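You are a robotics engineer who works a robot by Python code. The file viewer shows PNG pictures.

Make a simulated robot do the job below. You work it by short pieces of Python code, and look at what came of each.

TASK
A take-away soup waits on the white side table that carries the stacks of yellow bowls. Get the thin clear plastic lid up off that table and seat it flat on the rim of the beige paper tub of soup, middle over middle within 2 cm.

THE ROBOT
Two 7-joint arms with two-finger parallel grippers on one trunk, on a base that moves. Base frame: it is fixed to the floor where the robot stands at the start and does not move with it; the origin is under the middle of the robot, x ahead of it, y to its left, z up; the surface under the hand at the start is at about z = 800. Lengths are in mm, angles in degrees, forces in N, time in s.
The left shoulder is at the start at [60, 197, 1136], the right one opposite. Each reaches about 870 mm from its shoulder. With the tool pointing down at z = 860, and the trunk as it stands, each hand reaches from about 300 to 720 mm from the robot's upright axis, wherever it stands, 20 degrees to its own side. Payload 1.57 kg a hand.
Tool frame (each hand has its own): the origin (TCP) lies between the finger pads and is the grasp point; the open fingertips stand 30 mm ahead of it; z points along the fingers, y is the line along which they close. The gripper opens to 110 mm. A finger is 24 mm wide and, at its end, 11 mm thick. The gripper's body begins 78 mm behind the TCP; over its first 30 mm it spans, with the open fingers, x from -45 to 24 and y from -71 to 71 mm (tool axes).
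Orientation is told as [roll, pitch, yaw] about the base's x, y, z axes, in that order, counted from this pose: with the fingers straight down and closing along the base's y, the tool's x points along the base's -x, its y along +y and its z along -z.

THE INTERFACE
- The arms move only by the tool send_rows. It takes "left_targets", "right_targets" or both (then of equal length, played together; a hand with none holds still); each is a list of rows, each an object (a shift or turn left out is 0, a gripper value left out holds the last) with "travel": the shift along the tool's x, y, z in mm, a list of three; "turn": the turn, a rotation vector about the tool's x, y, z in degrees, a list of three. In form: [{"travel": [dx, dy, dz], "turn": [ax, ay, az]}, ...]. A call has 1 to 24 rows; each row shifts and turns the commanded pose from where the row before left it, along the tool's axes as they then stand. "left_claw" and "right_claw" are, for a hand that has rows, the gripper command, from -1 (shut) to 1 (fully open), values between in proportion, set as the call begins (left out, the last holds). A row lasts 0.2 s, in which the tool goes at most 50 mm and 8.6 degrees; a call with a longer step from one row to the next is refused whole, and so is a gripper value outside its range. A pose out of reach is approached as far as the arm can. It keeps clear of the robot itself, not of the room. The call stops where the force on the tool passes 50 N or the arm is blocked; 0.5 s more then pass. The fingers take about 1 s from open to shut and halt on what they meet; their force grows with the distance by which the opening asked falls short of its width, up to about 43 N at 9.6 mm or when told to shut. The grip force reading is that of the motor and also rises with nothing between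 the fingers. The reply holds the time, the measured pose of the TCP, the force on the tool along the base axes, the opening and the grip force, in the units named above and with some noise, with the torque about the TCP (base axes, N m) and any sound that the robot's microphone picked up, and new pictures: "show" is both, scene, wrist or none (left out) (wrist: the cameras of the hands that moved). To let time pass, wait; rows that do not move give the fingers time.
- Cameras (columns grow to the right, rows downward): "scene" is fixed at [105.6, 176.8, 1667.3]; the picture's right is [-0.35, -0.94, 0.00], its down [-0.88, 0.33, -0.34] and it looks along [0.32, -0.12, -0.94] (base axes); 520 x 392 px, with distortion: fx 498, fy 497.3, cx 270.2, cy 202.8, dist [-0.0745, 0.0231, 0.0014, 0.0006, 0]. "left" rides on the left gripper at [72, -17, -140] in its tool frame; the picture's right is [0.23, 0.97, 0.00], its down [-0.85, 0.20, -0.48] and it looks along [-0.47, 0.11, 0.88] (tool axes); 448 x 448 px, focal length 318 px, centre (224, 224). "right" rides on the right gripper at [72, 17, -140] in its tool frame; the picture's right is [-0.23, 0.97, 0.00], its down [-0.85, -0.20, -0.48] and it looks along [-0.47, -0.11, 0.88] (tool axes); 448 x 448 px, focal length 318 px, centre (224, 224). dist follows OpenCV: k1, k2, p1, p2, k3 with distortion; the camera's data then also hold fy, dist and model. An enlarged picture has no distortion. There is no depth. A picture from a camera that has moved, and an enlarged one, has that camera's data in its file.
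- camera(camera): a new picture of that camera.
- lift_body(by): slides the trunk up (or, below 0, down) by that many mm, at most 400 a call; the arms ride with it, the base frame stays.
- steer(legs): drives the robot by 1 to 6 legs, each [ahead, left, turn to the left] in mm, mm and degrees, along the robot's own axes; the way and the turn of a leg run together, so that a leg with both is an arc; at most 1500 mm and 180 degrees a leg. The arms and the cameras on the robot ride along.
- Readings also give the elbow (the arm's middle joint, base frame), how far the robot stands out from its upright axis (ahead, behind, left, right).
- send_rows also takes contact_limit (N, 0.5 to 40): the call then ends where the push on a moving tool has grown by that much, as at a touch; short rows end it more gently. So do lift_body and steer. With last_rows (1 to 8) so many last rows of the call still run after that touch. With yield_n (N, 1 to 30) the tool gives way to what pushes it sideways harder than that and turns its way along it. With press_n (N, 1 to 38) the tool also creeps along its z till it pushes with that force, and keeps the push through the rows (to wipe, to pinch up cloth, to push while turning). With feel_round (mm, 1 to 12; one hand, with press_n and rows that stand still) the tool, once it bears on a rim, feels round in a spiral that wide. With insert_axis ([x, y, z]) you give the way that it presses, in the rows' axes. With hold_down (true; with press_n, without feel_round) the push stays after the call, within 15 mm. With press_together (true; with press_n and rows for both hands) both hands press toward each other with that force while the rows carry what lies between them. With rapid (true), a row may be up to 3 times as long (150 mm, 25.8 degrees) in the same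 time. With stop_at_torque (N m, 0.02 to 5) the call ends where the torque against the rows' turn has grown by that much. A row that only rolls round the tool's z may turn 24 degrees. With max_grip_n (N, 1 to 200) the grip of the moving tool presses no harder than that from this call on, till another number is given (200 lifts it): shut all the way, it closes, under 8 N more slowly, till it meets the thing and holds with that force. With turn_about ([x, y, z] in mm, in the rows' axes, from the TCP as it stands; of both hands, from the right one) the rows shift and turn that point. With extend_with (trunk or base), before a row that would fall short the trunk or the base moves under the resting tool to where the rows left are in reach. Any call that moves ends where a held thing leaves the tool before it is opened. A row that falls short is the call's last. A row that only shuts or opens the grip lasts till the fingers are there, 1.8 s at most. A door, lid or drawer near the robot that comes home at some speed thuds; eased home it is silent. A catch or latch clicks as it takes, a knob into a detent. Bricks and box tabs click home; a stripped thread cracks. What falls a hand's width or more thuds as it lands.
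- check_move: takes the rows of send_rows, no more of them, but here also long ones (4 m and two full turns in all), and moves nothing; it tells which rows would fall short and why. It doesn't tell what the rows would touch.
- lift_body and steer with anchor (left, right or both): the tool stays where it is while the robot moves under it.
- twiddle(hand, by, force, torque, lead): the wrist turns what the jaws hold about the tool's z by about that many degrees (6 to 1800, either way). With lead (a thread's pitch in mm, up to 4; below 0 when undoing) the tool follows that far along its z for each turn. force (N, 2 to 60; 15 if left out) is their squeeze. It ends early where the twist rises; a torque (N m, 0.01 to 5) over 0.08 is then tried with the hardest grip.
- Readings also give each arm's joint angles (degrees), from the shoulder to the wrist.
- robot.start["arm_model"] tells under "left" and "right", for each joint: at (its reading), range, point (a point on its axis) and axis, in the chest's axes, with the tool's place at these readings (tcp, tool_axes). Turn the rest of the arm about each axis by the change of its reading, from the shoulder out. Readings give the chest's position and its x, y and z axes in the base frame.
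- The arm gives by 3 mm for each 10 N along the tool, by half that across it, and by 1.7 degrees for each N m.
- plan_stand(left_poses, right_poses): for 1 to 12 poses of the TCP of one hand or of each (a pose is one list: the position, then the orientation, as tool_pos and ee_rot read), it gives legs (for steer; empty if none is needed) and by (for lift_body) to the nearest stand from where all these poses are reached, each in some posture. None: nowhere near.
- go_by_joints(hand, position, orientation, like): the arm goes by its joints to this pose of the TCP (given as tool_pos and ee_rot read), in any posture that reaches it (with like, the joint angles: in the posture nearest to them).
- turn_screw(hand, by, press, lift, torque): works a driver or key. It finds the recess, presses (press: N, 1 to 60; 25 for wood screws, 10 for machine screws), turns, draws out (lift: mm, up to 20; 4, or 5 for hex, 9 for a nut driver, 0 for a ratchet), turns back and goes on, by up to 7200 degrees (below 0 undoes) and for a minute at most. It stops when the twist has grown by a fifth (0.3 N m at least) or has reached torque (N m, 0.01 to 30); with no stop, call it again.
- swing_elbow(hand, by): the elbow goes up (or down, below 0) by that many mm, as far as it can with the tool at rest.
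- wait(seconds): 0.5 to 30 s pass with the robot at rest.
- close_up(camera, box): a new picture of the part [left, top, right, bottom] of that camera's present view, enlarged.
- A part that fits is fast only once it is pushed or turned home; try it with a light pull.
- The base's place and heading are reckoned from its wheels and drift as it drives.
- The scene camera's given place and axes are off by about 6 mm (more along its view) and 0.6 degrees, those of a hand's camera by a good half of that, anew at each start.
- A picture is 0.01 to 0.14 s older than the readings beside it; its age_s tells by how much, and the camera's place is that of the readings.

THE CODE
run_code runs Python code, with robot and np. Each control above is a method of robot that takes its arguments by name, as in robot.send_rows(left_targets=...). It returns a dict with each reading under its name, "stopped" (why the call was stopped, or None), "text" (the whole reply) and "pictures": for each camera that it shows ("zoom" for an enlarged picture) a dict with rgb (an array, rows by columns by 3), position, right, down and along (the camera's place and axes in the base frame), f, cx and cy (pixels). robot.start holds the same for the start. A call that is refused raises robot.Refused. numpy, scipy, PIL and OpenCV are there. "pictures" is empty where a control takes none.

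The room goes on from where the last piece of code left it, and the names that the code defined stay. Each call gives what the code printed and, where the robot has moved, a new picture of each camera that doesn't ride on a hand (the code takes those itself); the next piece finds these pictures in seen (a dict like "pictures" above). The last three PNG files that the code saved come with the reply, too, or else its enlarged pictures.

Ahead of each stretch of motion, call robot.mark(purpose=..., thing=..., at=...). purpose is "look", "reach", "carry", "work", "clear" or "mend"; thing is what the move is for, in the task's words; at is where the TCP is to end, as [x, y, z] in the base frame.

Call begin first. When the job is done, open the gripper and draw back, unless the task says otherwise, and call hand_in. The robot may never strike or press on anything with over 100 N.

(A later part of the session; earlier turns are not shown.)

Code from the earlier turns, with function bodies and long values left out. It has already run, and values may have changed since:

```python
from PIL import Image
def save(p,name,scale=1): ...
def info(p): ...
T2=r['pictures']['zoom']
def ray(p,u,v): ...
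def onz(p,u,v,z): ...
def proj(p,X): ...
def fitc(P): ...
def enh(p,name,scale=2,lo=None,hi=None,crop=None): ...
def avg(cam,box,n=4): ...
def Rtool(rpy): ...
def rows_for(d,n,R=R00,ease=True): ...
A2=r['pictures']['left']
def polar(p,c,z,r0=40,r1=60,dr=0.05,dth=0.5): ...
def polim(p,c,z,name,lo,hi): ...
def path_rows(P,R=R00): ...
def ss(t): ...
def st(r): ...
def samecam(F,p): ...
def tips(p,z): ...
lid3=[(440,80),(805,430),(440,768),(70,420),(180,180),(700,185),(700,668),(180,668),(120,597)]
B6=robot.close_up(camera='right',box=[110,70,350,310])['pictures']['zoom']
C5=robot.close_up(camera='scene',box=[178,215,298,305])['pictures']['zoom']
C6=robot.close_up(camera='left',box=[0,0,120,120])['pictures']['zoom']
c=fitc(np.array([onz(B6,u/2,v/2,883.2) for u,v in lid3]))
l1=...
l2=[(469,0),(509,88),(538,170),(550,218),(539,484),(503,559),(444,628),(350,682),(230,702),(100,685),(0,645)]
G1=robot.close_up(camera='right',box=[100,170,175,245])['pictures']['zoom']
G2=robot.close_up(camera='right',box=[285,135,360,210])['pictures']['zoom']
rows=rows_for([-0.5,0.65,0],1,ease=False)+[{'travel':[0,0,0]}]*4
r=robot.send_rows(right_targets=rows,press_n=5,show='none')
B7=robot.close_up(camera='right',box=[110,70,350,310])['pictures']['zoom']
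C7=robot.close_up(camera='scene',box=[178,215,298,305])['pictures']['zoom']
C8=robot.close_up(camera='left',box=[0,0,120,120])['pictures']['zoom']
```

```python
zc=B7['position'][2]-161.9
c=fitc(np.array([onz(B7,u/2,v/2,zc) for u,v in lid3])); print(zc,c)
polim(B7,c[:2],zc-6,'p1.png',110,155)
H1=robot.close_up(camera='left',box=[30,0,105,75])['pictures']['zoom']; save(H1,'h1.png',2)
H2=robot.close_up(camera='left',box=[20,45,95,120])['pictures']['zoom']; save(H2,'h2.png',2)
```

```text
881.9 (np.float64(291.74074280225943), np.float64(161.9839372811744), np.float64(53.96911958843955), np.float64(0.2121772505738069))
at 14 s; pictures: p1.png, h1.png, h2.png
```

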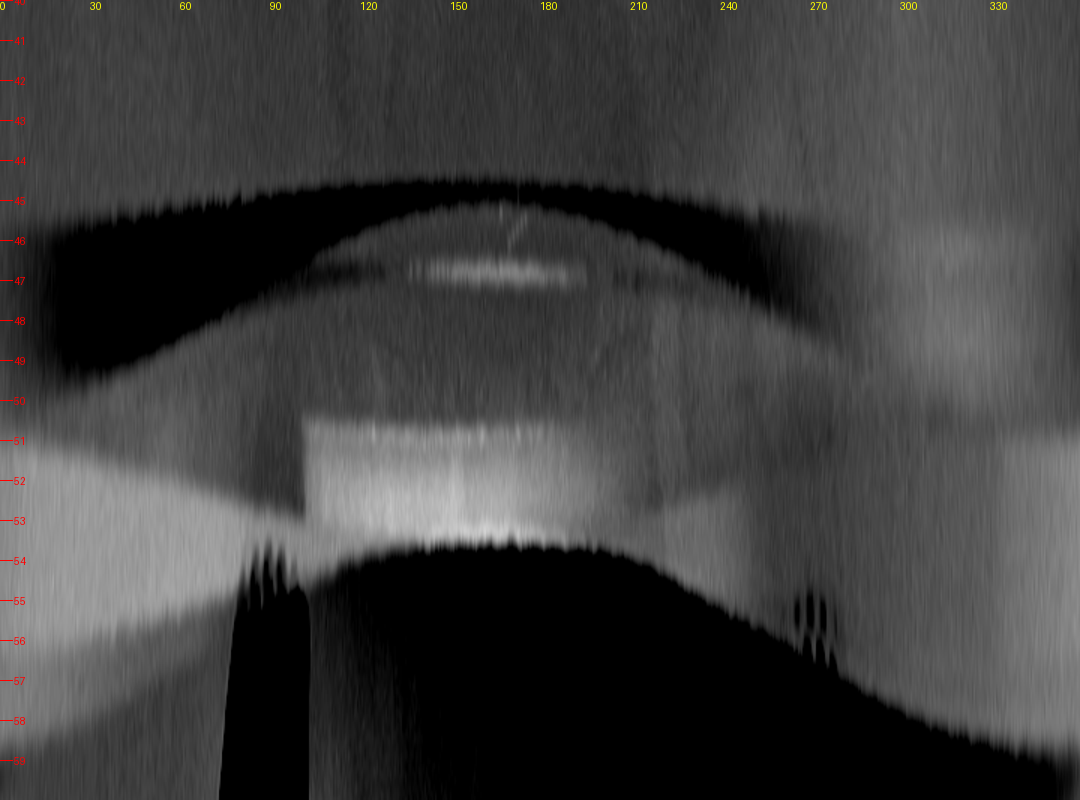

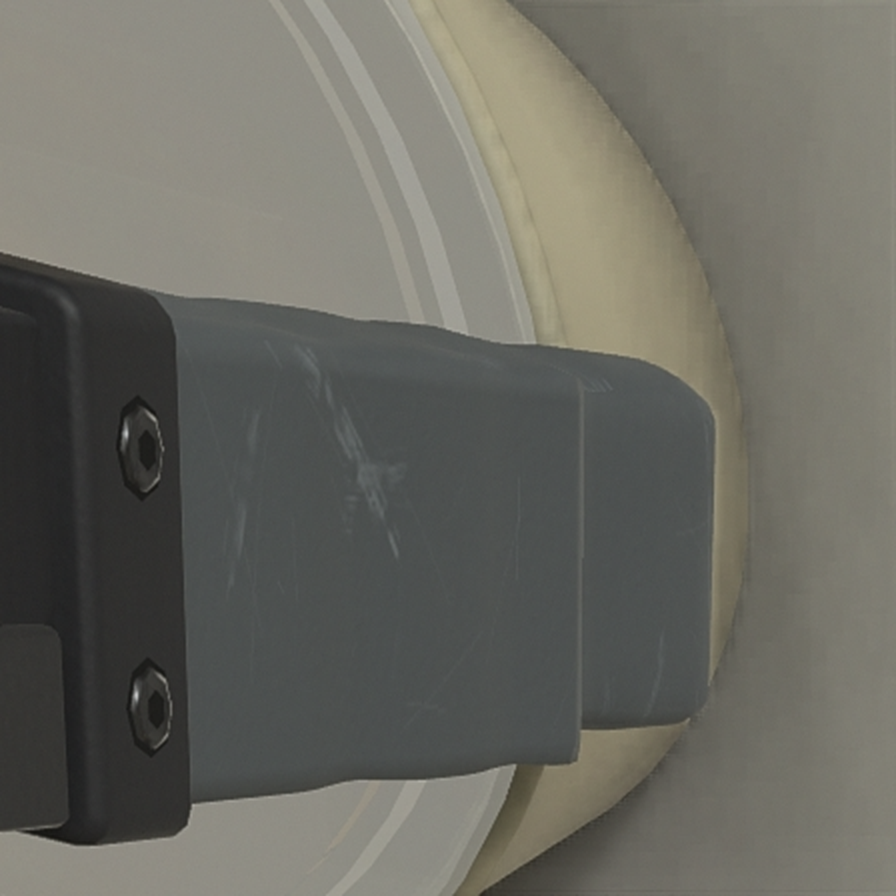

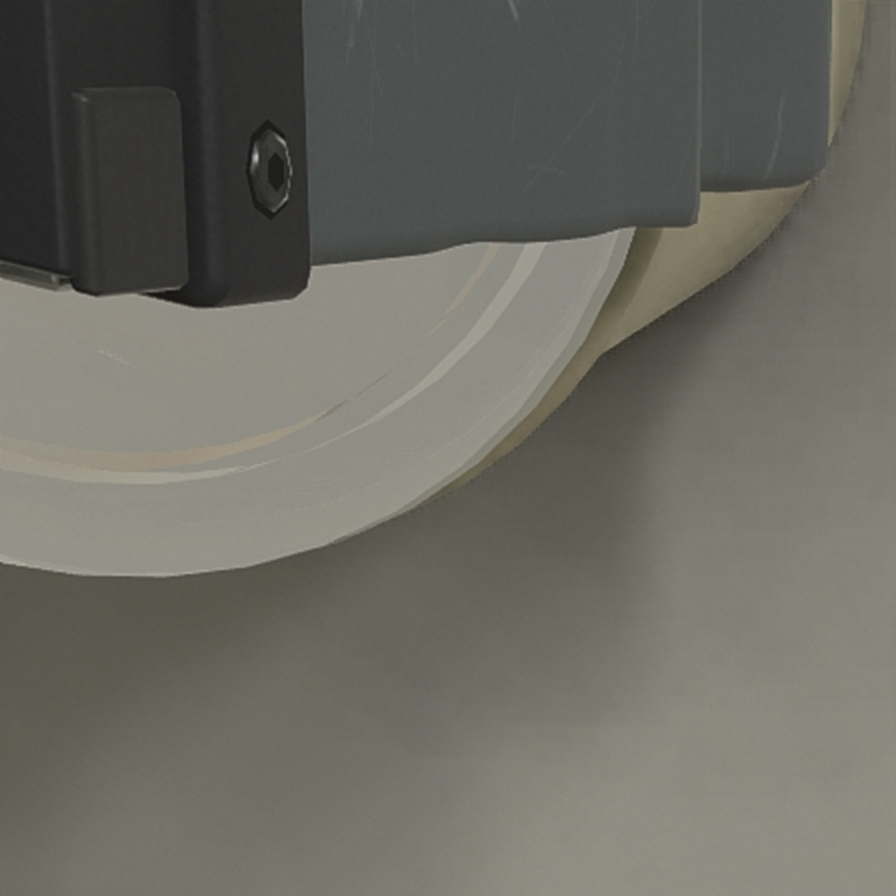

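```python
def diff(a,b,name,g=6):
    d=a['rgb'].astype(float).mean(2); e=b['rgb'].astype(float).mean(2); e*=np.median(d)/np.median(e)
    Image.fromarray(np.clip(128+g*(e-d),0,255).astype(np.uint8)).resize((d.shape[1]*2,d.shape[0]*2),Image.BICUBIC).save(name)
diff(B6,B7,'d1.png',10); diff(C6,C8,'d2.png',4)
L1=robot.camera(camera='left')['pictures']['left']; diff(A2,L1,'d3.png',3)
```

```text
at 14 s; pictures: d1.png, d2.png, d3.png
```

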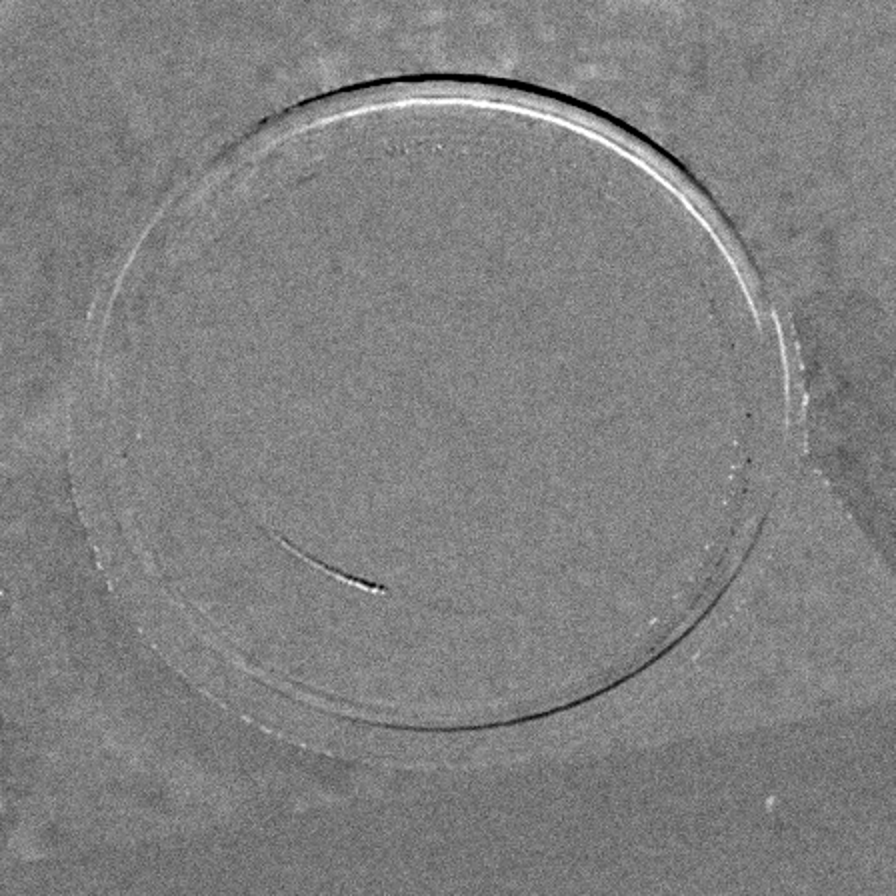

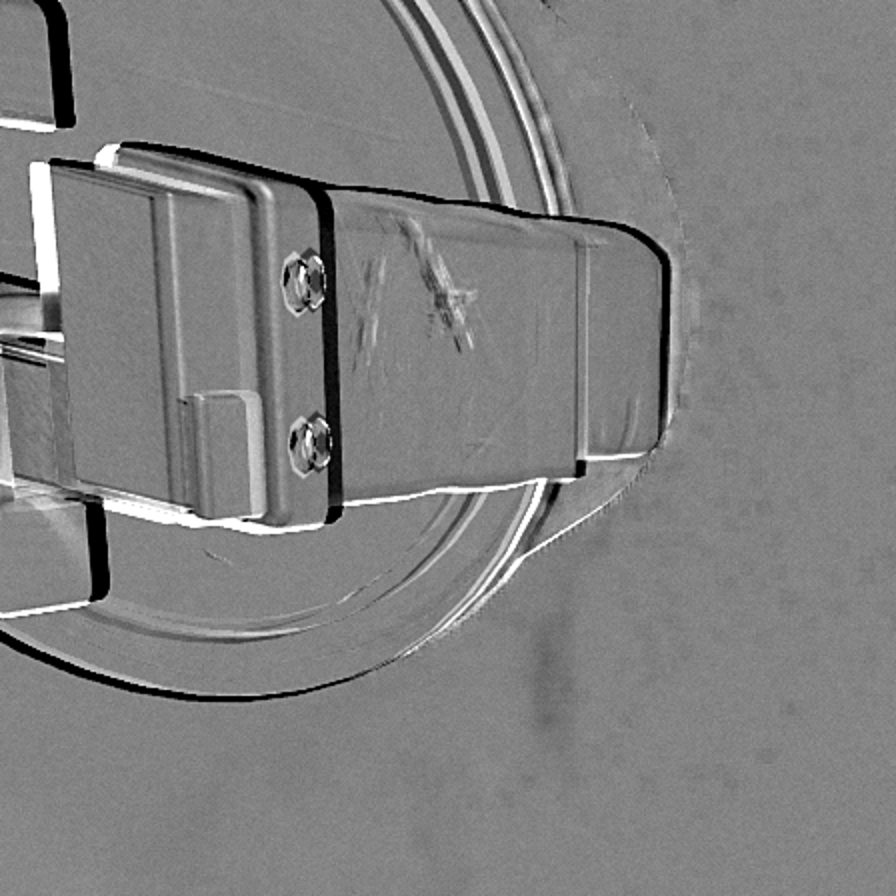

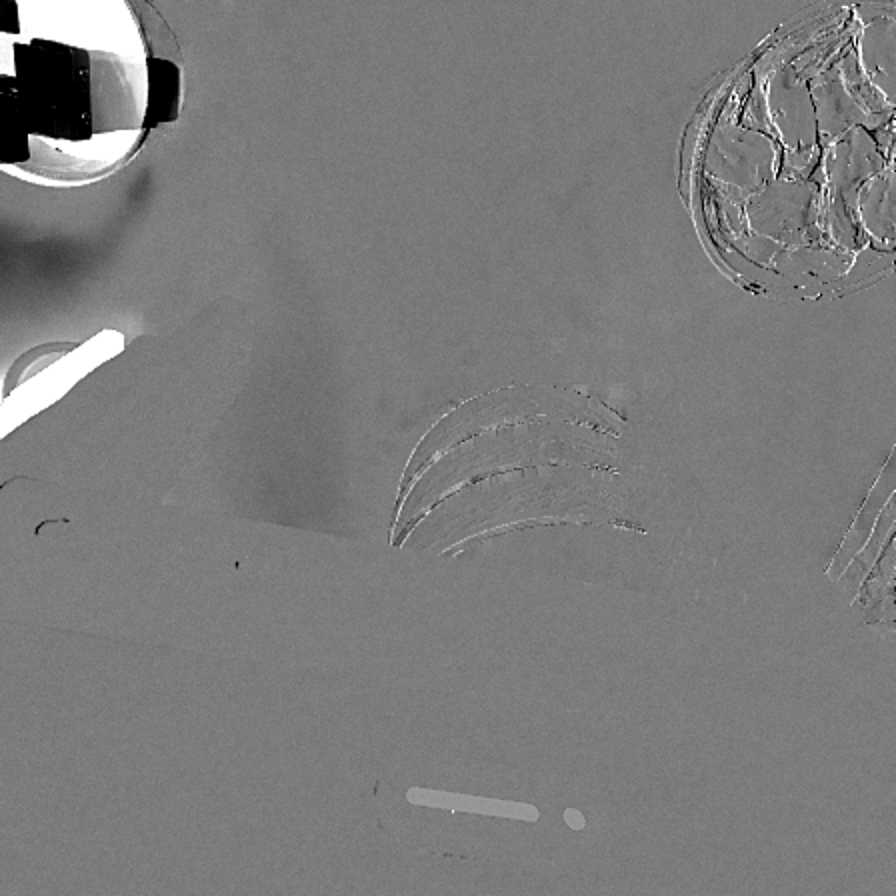

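```python
robot.mark(purpose='clear',thing='thin clear plastic lid',at=[294.5,160,906])
r=robot.send_rows(right_targets=rows_for([0,0,2.4],3,ease=False),right_claw=1,show='none'); last=r
st(r); print(r['text'][-200:])
B8=robot.close_up(camera='right',box=[110,70,350,310])['pictures']['zoom']; info(B8); save(B8,'b.png',2)
C9=robot.close_up(camera='scene',box=[178,215,298,305])['pictures']['zoom']; save(C9,'c1.png',2)
C10=robot.close_up(camera='left',box=[0,0,120,120])['pictures']['zoom']; save(C10,'c2.png',2)
```

```text
{'stopped': None, 't': 14.7, 'right_tool_pos': [294.3, 160.0, 905.5], 'right_ee_rot': [0.1, 0.2, 0.0], 'right_force': [-0.6, 0.0, 0.8], 'right_ft_torque': [-0.03, -0.03, 0.0], 'right_gripper_width': 110.2, 'right_grip_force': 0.1}
, 358.0]
robot x, y, heading: [-1.0, 1.6, 0.1]
stands out: [393.0, 290.0, 436.0, 285.0]
chest position: [1.0, 2.2, 1135.6]
chest axes: [[1.0, 0.0, -0.0016], [0.0, 1.0, -0.0016], [0.0016, 0.0016, 1.0]]
{'position': [224.6, 177.1, 1045.0], 'right': [0.2263, 0.9741, 0.0004], 'down': [0.8572, -0.1993, 0.4749], 'along': [0.4627, -0.1072, -0.8801], 'f': 594.6, 'cx': 212.8, 'cy': 287.5, 'age_s': 0.031} (448, 448, 3)
at 15 s; pictures: scene, b.png, c1.png, c2.png
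```

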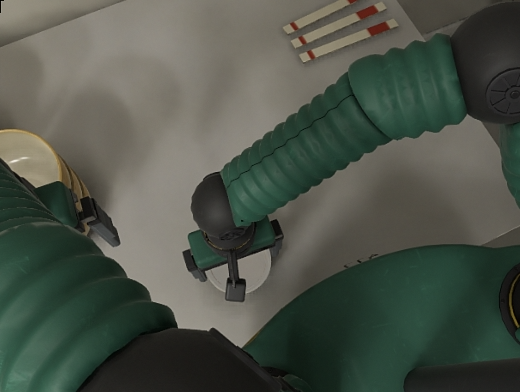

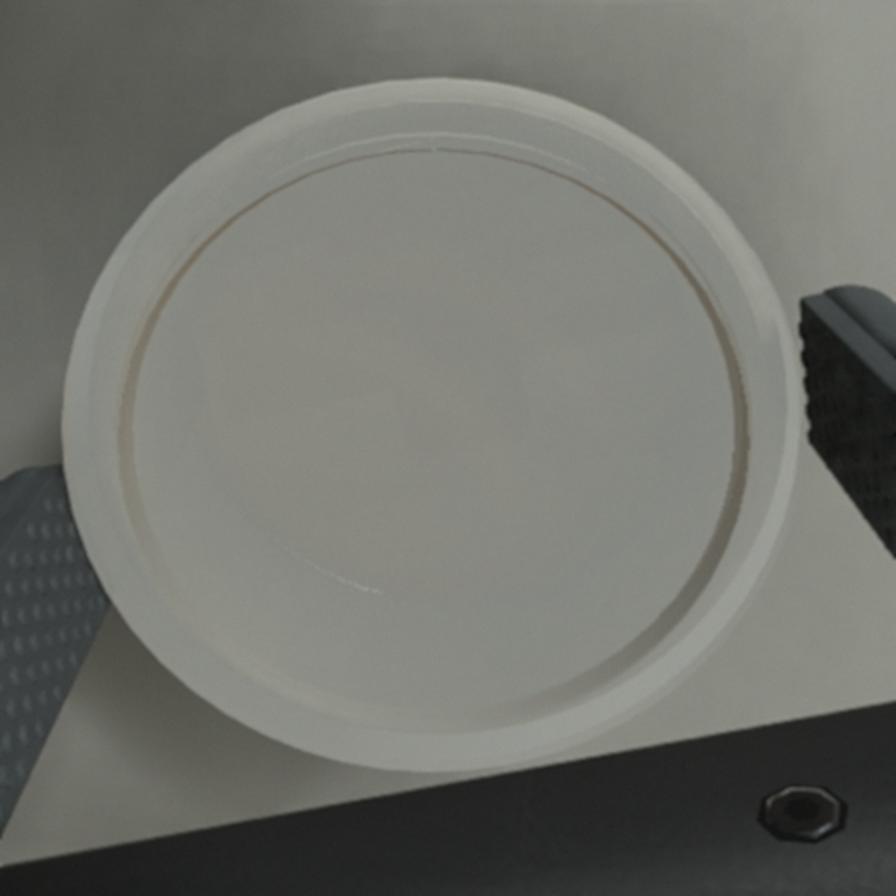

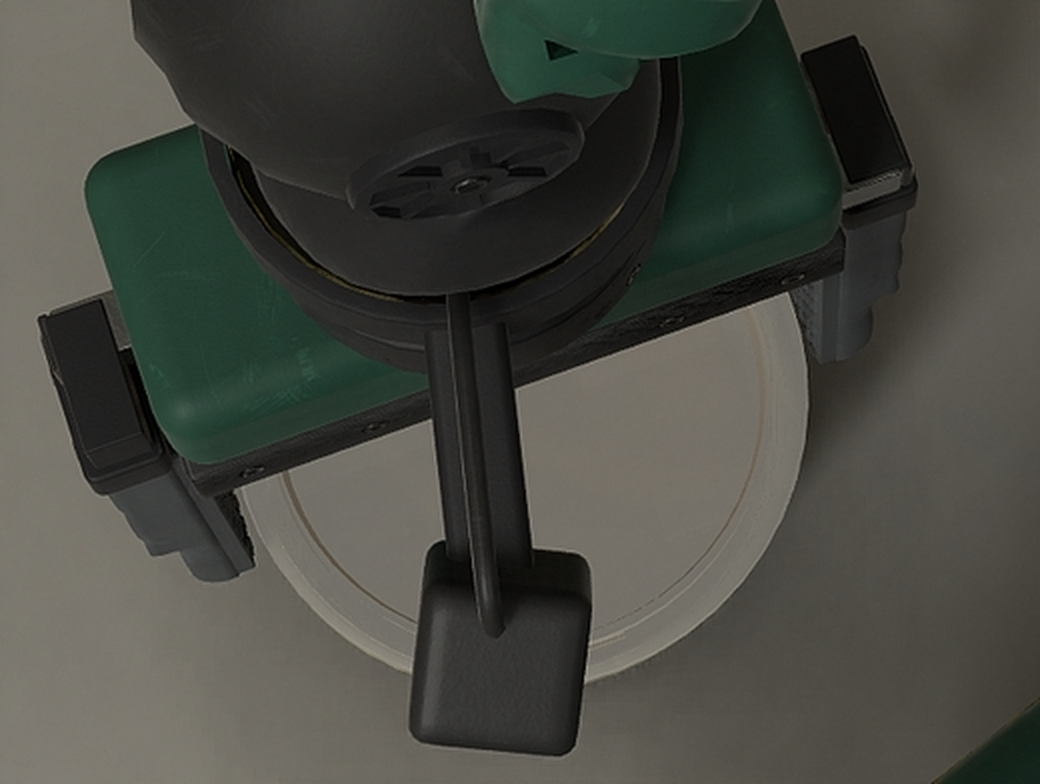

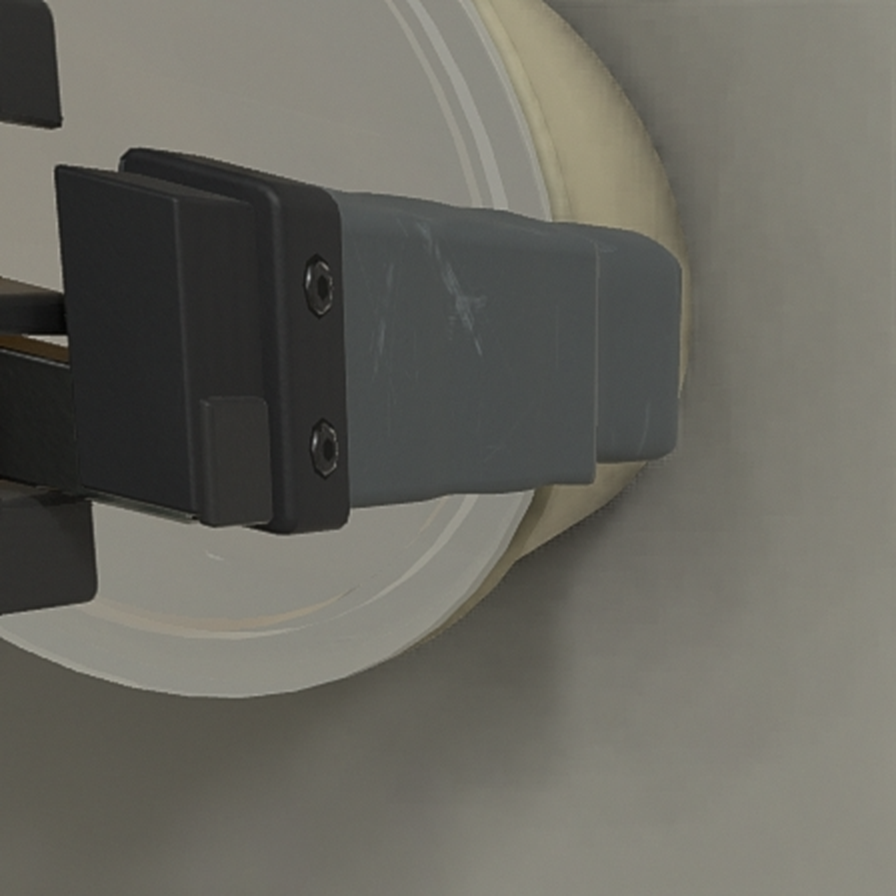

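```python
H=avg('left',[10,0,100,95],4); H['rgb']=H['rgb']
polim(H,(296.3,161.0),883.3,'p1.png',70,190)
polim(samecam(T2,T2),(296.6,161.0),874.5,'p2.png',50,190)
Hs=robot.close_up(camera='left',box=[30,0,105,75])['pictures']['zoom']
a=Image.fromarray(Hs['rgb']).crop((120,0,330,200)).resize((945,900),Image.BICUBIC); a.save('h1.png')
```

```text
at 15 s; pictures: p1.png, p2.png, h1.png
```

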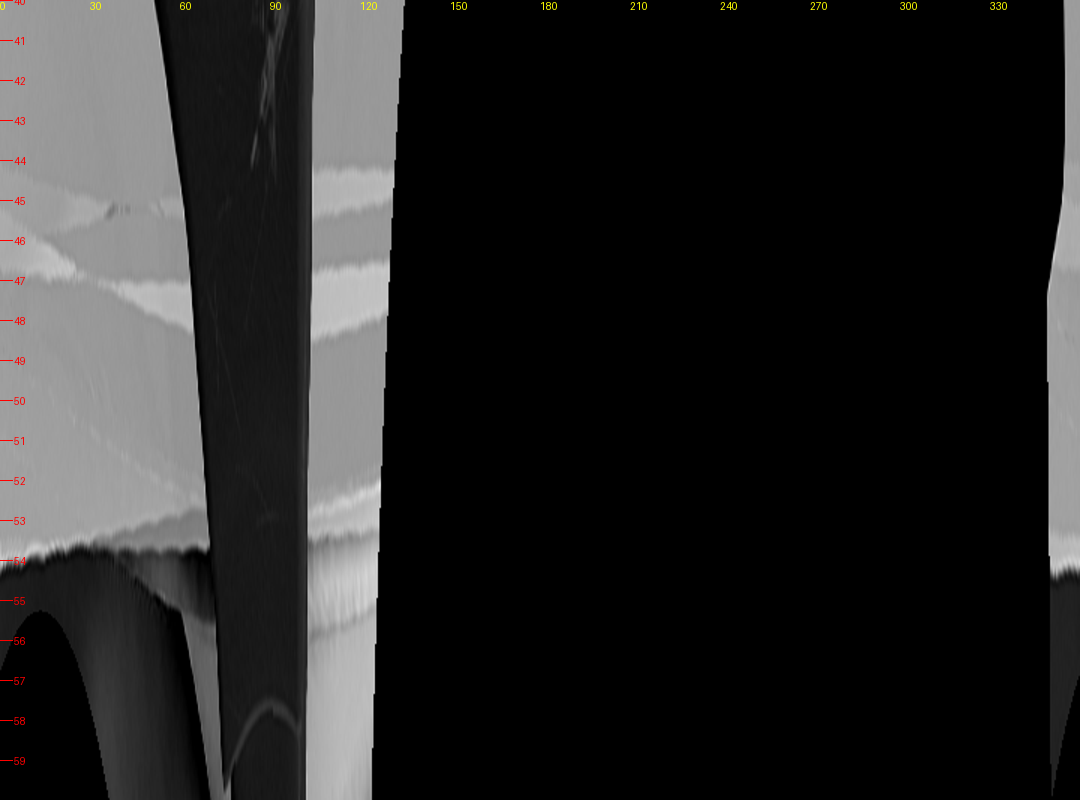

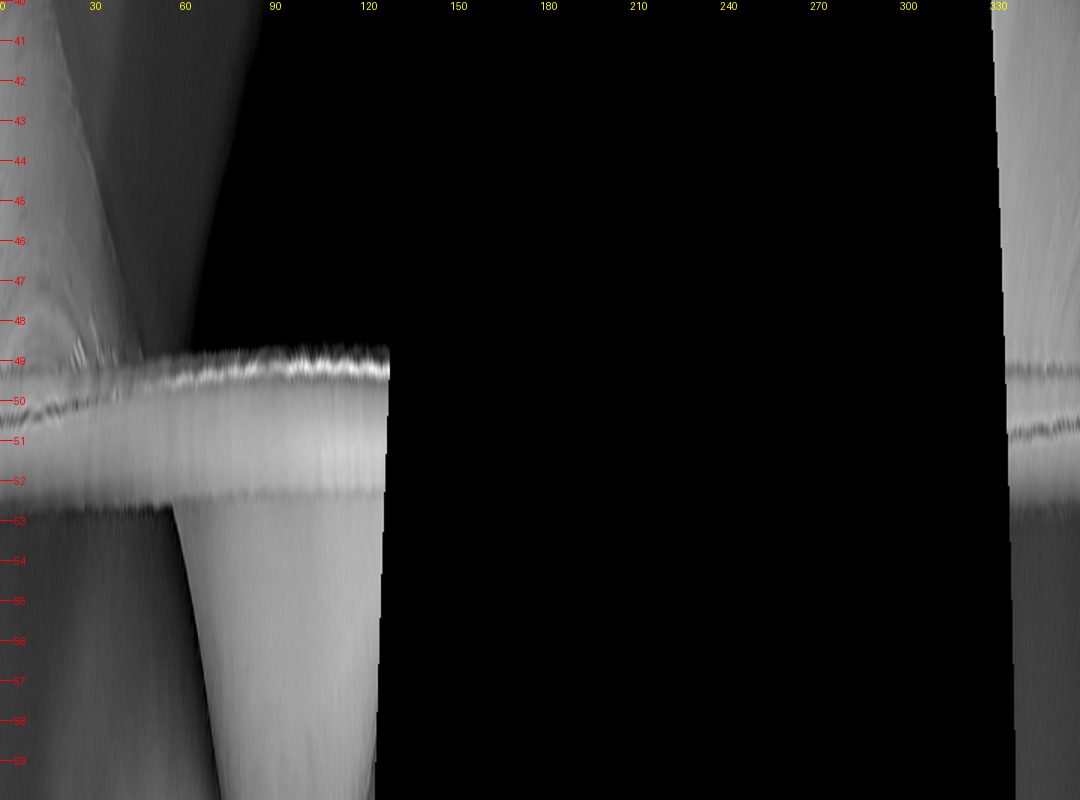

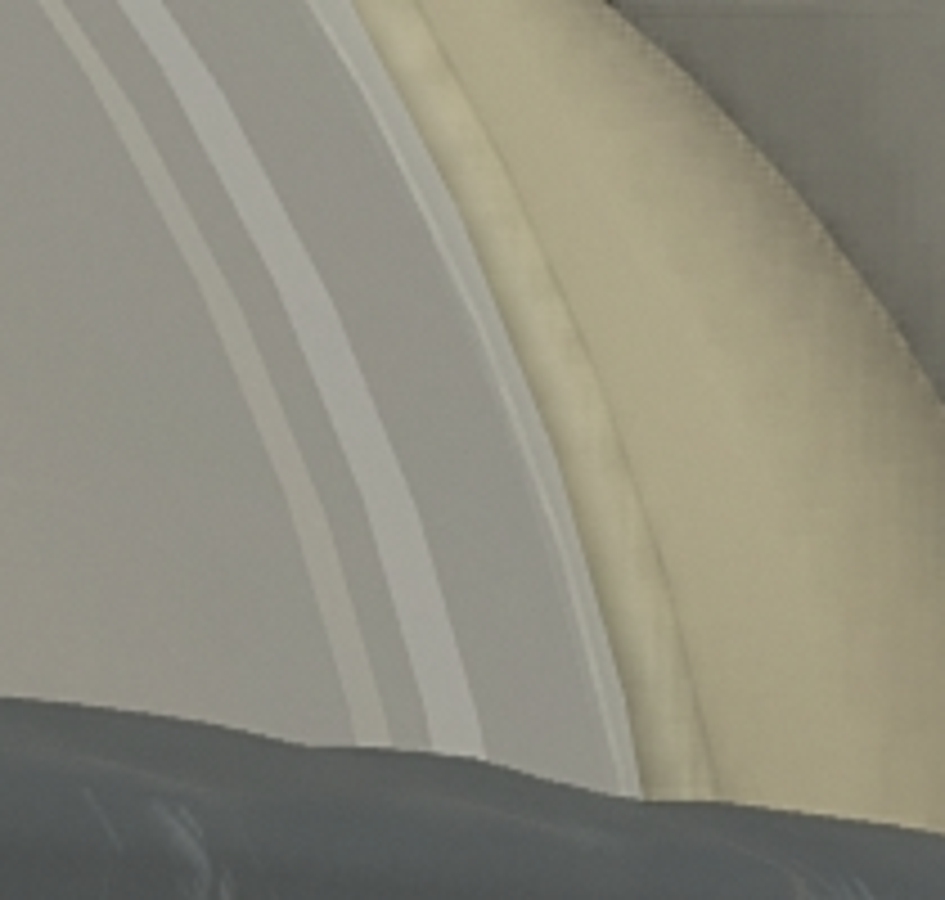

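```python
robot.mark(purpose='work',thing='thin clear plastic lid',at=[294.5,159.6,910])
r=robot.send_rows(right_targets=rows_for([0,-0.4,13],3),show='none'); st(r)
B9=robot.close_up(camera='right',box=[110,70,350,310])['pictures']['zoom']
assert r['stopped'] is None and r['right_tool_pos'][2]>916.5
r=robot.send_rows(right_targets=[{'travel':[0,0,0]}]*2,right_claw=0.57,show='none'); st(r)
assert r['right_gripper_width']<95
r=robot.send_rows(right_targets=[{'travel':[0,0,0]}]*6,press_n=14,show='none'); last=r
st(r); print(r['text'][-300:])
B10=robot.close_up(camera='right',box=[110,70,350,310])['pictures']['zoom']; info(B10); save(B10,'b.png',2)
C11=robot.close_up(camera='scene',box=[178,215,298,305])['pictures']['zoom']; save(C11,'c1.png',2)
C12=robot.close_up(camera='left',box=[0,0,120,120])['pictures']['zoom']; save(C12,'c2.png',2)
```

```text
{'stopped': None, 't': 15.6, 'right_tool_pos': [294.2, 159.6, 919.4], 'right_ee_rot': [0.2, 0.2, 0.0], 'right_force': [-0.9, -0.2, 0.4], 'right_ft_torque': [0.05, 0.01, 0.01], 'right_gripper_width': 110.2, 'right_grip_force': 0.0}
{'stopped': None, 't': 17.6, 'left_mean force': [-0.09, 0.02, -0.05], 'right_tool_pos': [293.8, 160.0, 919.5], 'right_ee_rot': [0.2, 0.1, 0.1], 'right_force': [1.8, 0.6, 0.1], 'right_mean force': [0.12, -0.03, 0.0], 'right_ft_torque': [0.0, -0.02, 0.01], 'right_gripper_width': 85.9, 'right_grip_force': 0.0}
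{'stopped': None, 't': 19.2, 'left_mean force': [-0.09, -0.1, 0.06], 'right_tool_pos': [293.7, 159.2, 907.4], 'right_ee_rot': [-0.3, 0.0, 0.0], 'right_force': [-0.6, -0.7, 7.2], 'right_mean force': [-0.39, -0.35, 5.99], 'right_ft_torque': [-0.15, 0.04, -0.03], 'right_gripper_width': 85.9, 'right_grip_force': 0.4}
right joints allow a turn about the tool's z of: [0.0, -280.0]
trunk travel left (down, up): [-632.0, 358.0]
robot x, y, heading: [-1.0, 1.6, 0.1]
stands out: [392.0, 290.0, 436.0, 285.0]
chest position: [1.0, 1.3, 1134.7]
chest axes: [[1.0, 0.0, -0.0009], [0.0, 1.0, -0.0012], [0.0009, 0.0012, 1.0]]
{'position': [221.7, 178.0, 1045.5], 'right': [0.2271, 0.9738, -0.0052], 'down': [0.8556, -0.1969, 0.4787], 'along': [0.4653, -0.1131, -0.8779], 'f': 594.6, 'cx': 212.8, 'cy': 287.5, 'age_s': 0.024} (448, 448, 3)
at 20 s; pictures: scene, b.png, c1.png, c2.png
```

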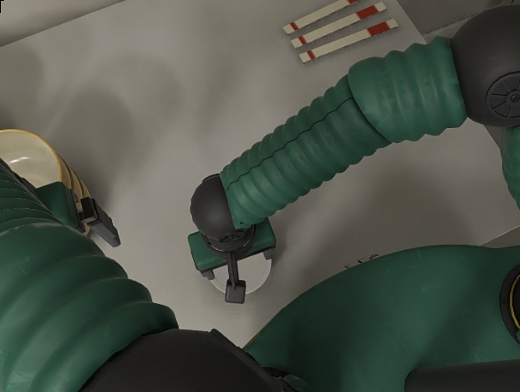

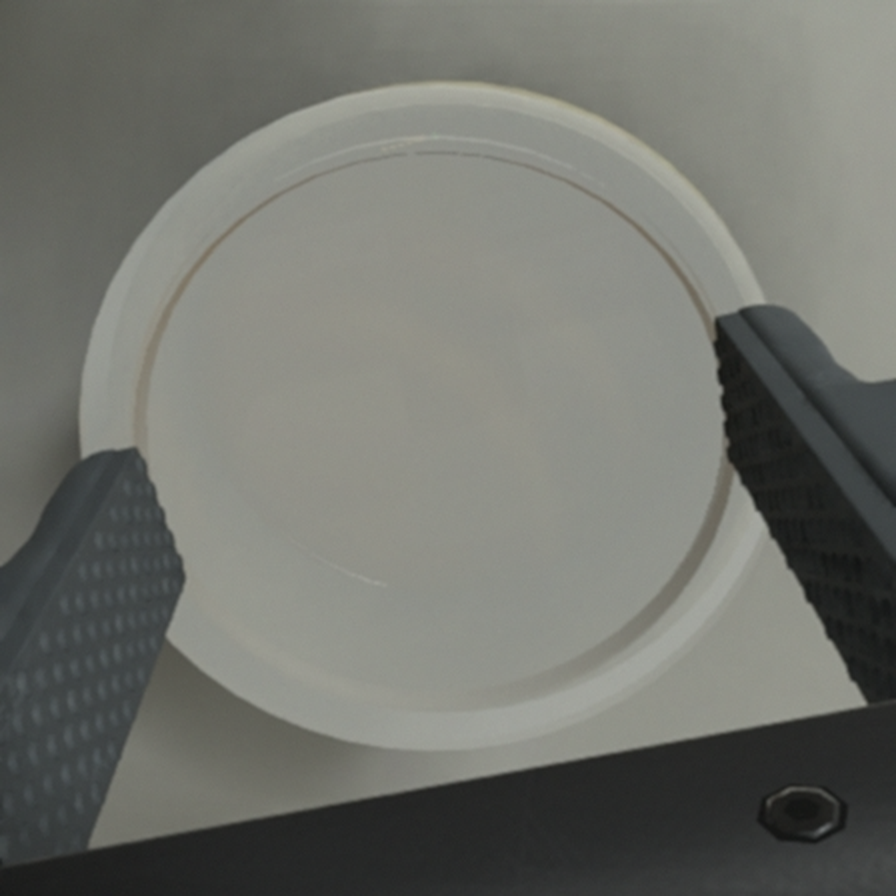

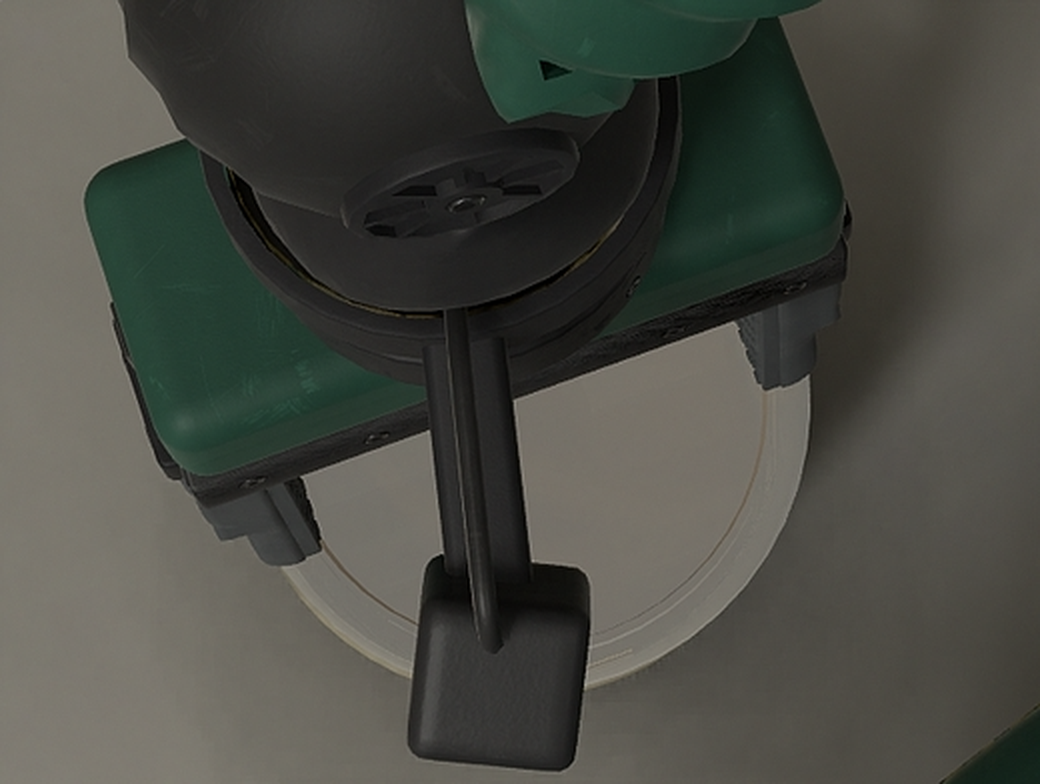

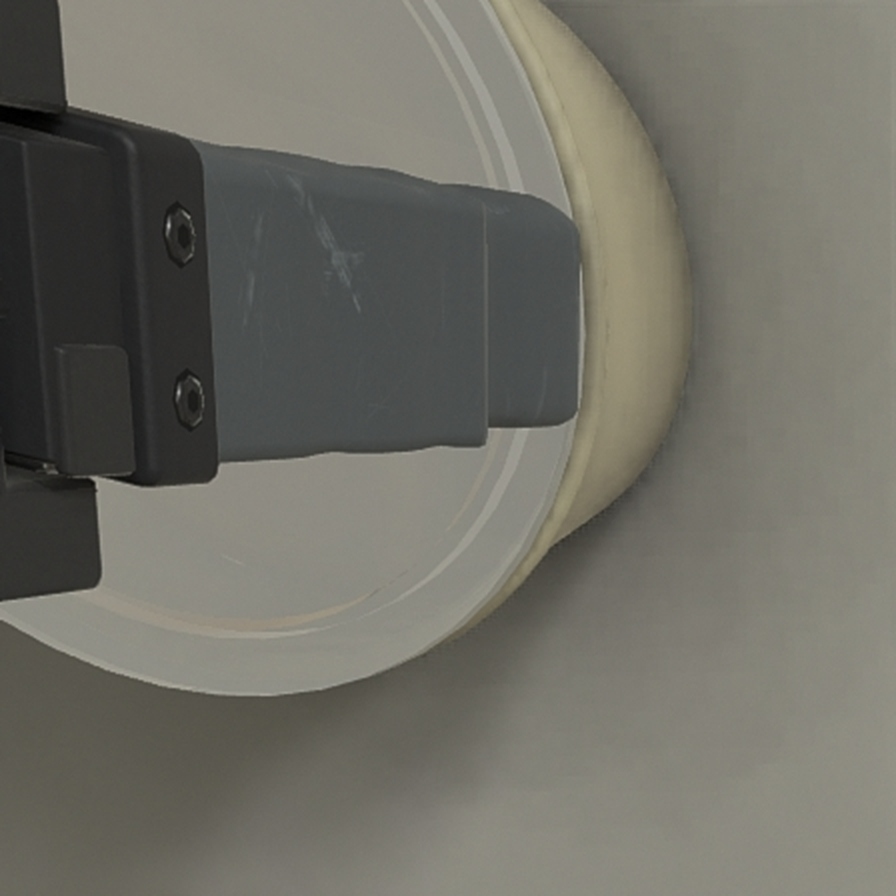

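```python
robot.mark(purpose='clear',thing='thin clear plastic lid',at=[350,30,1030])
rows=[{'travel':[0,0,-d]} for d in (1,1.5,1.5,1.5,1.5,2,3,6,10)]
r=robot.send_rows(right_targets=rows,show='none'); last=r
st(r); print(r['text'][-200:])
B11=robot.close_up(camera='right',box=[110,70,350,310])['pictures']['zoom']; info(B11); save(B11,'b.png',2)
C13=robot.close_up(camera='scene',box=[178,215,298,305])['pictures']['zoom']; save(C13,'c1.png',2)
C14=robot.close_up(camera='left',box=[0,0,120,120])['pictures']['zoom']; save(C14,'c2.png',2)
```

```text
{'stopped': None, 't': 21.8, 'right_tool_pos': [295.4, 159.7, 932.7], 'right_ee_rot': [0.0, 0.1, 0.0], 'right_force': [-0.2, 0.7, 0.5], 'right_ft_torque': [0.01, 0.0, -0.01], 'right_gripper_width': 85.9, 'right_grip_force': 0.1}
, 359.0]
robot x, y, heading: [-1.0, 1.6, 0.1]
stands out: [393.0, 290.0, 436.0, 284.0]
chest position: [1.2, 1.2, 1135.6]
chest axes: [[1.0, 0.0, -0.0014], [0.0, 1.0, -0.0016], [0.0014, 0.0016, 1.0]]
{'position': [223.2, 176.7, 1071.8], 'right': [0.2287, 0.9735, -0.0006], 'down': [0.8561, -0.2008, 0.4764], 'along': [0.4636, -0.1094, -0.8792], 'f': 594.6, 'cx': 212.8, 'cy': 287.5, 'age_s': 0.042} (448, 448, 3)
at 22 s; pictures: scene, b.png, c1.png, c2.png
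```

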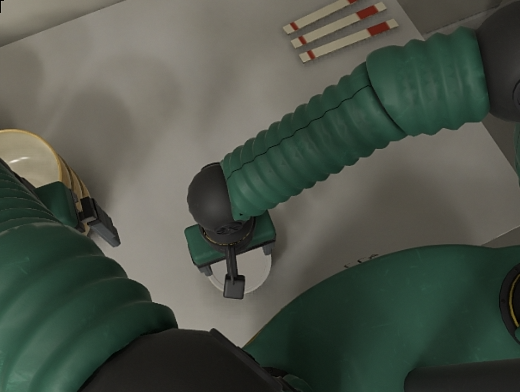

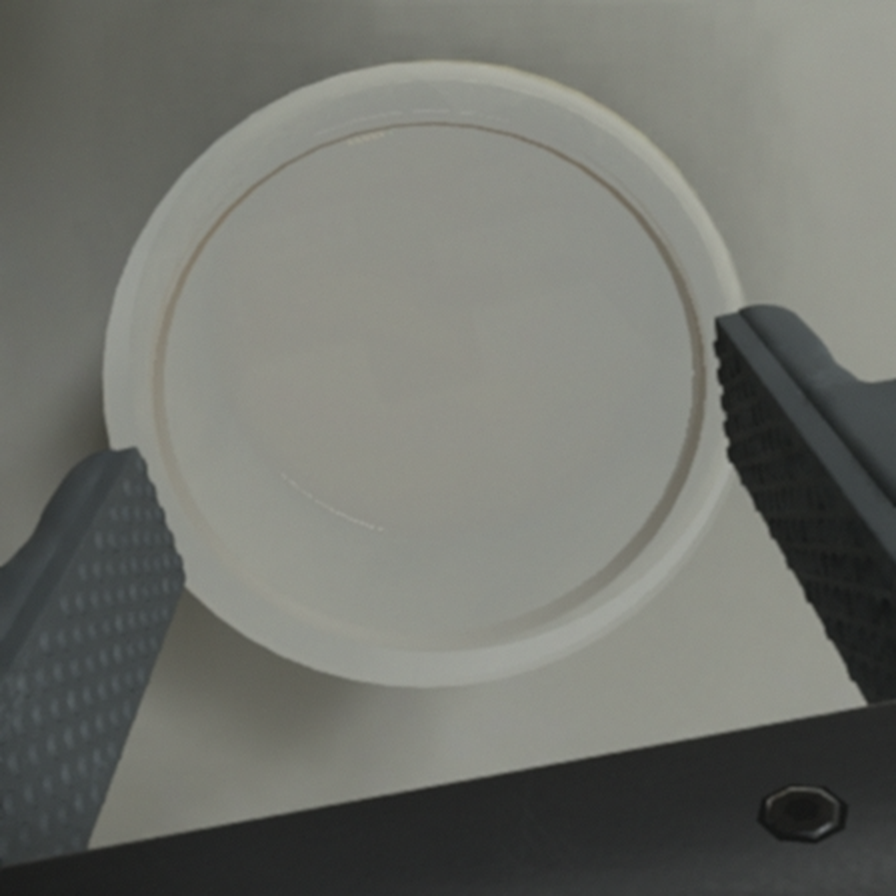

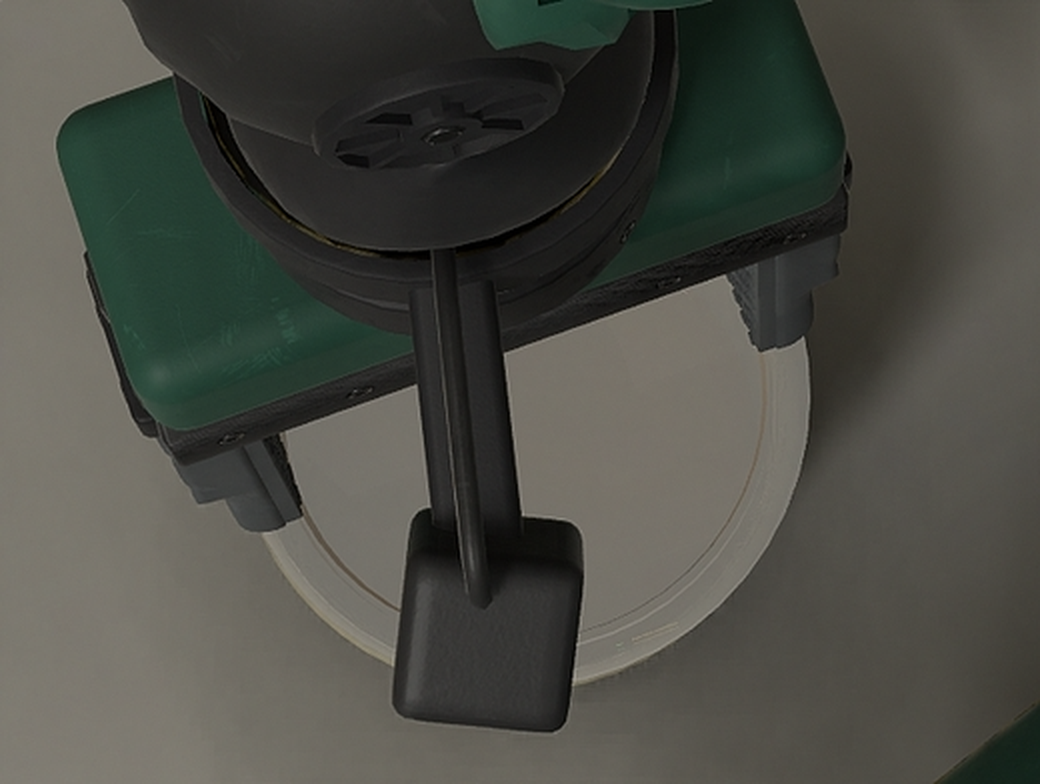

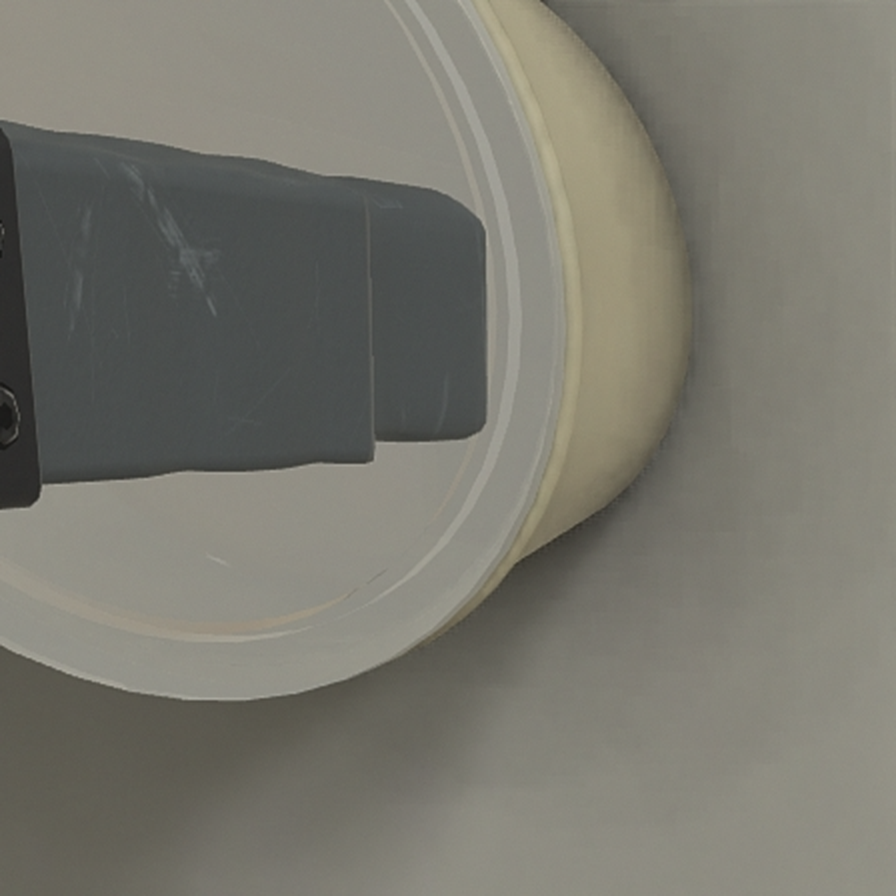

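```python
lR=[(430,60),(300,90),(190,166),(125,270),(104,380),(110,447),(190,589),(300,663),(430,688),(560,661),(660,592),(732,480),(742,295),(690,188),(600,110)]
lS=[(265,535),(302,600),(350,645),(392,668),(576,682),(665,654),(738,592),(788,510),(810,405),(805,340)]
lL=[(475,0),(518,90),(550,190),(565,300),(557,420),(522,530),(450,627),(350,682),(230,702),(110,686),(0,637)]
for nm,p,pts in (('R',B11,lR),('S',C13,lS),('L',C14,lL)):
    print(nm,[ (z,np.round(fitc(np.array([onz(p,u/2,v/2,z) for u,v in pts])),2).tolist()) for z in (879,881,883)])
lR8=[(438,78),(805,430),(436,772),(62,425),(175,179),(700,183),(700,670),(175,672),(112,600)]
print([ (z,np.round(fitc(np.array([onz(B8,u/2,v/2,z) for u,v in lR8])),2).tolist()) for z in (881,883,885)])
polim(C14,(296.7,160.0),881,'p1.png',70,190)
c=fitc(np.array([onz(B11,u/2,v/2,881) for u,v in lR])); polim(B11,c[:2],874.5,'p2.png',120,165)
```

```text
R [(879, [294.71, 160.23, 55.67, 0.37]), (881, [293.97, 160.4, 55.09, 0.36]), (883, [293.23, 160.57, 54.51, 0.36])]
S [(879, [298.58, 159.62, 54.03, 0.47]), (881, [298.09, 159.66, 53.9, 0.47]), (883, [297.6, 159.7, 53.76, 0.47])]
L [(879, [296.99, 158.49, 54.74, 0.13]), (881, [296.83, 159.62, 54.42, 0.13]), (883, [296.67, 160.74, 54.09, 0.13])]
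[(881, [294.79, 162.25, 55.24, 0.2]), (883, [293.93, 162.43, 54.56, 0.2]), (885, [293.08, 162.61, 53.89, 0.2])]
at 22 s; pictures: p1.png, p2.png
```

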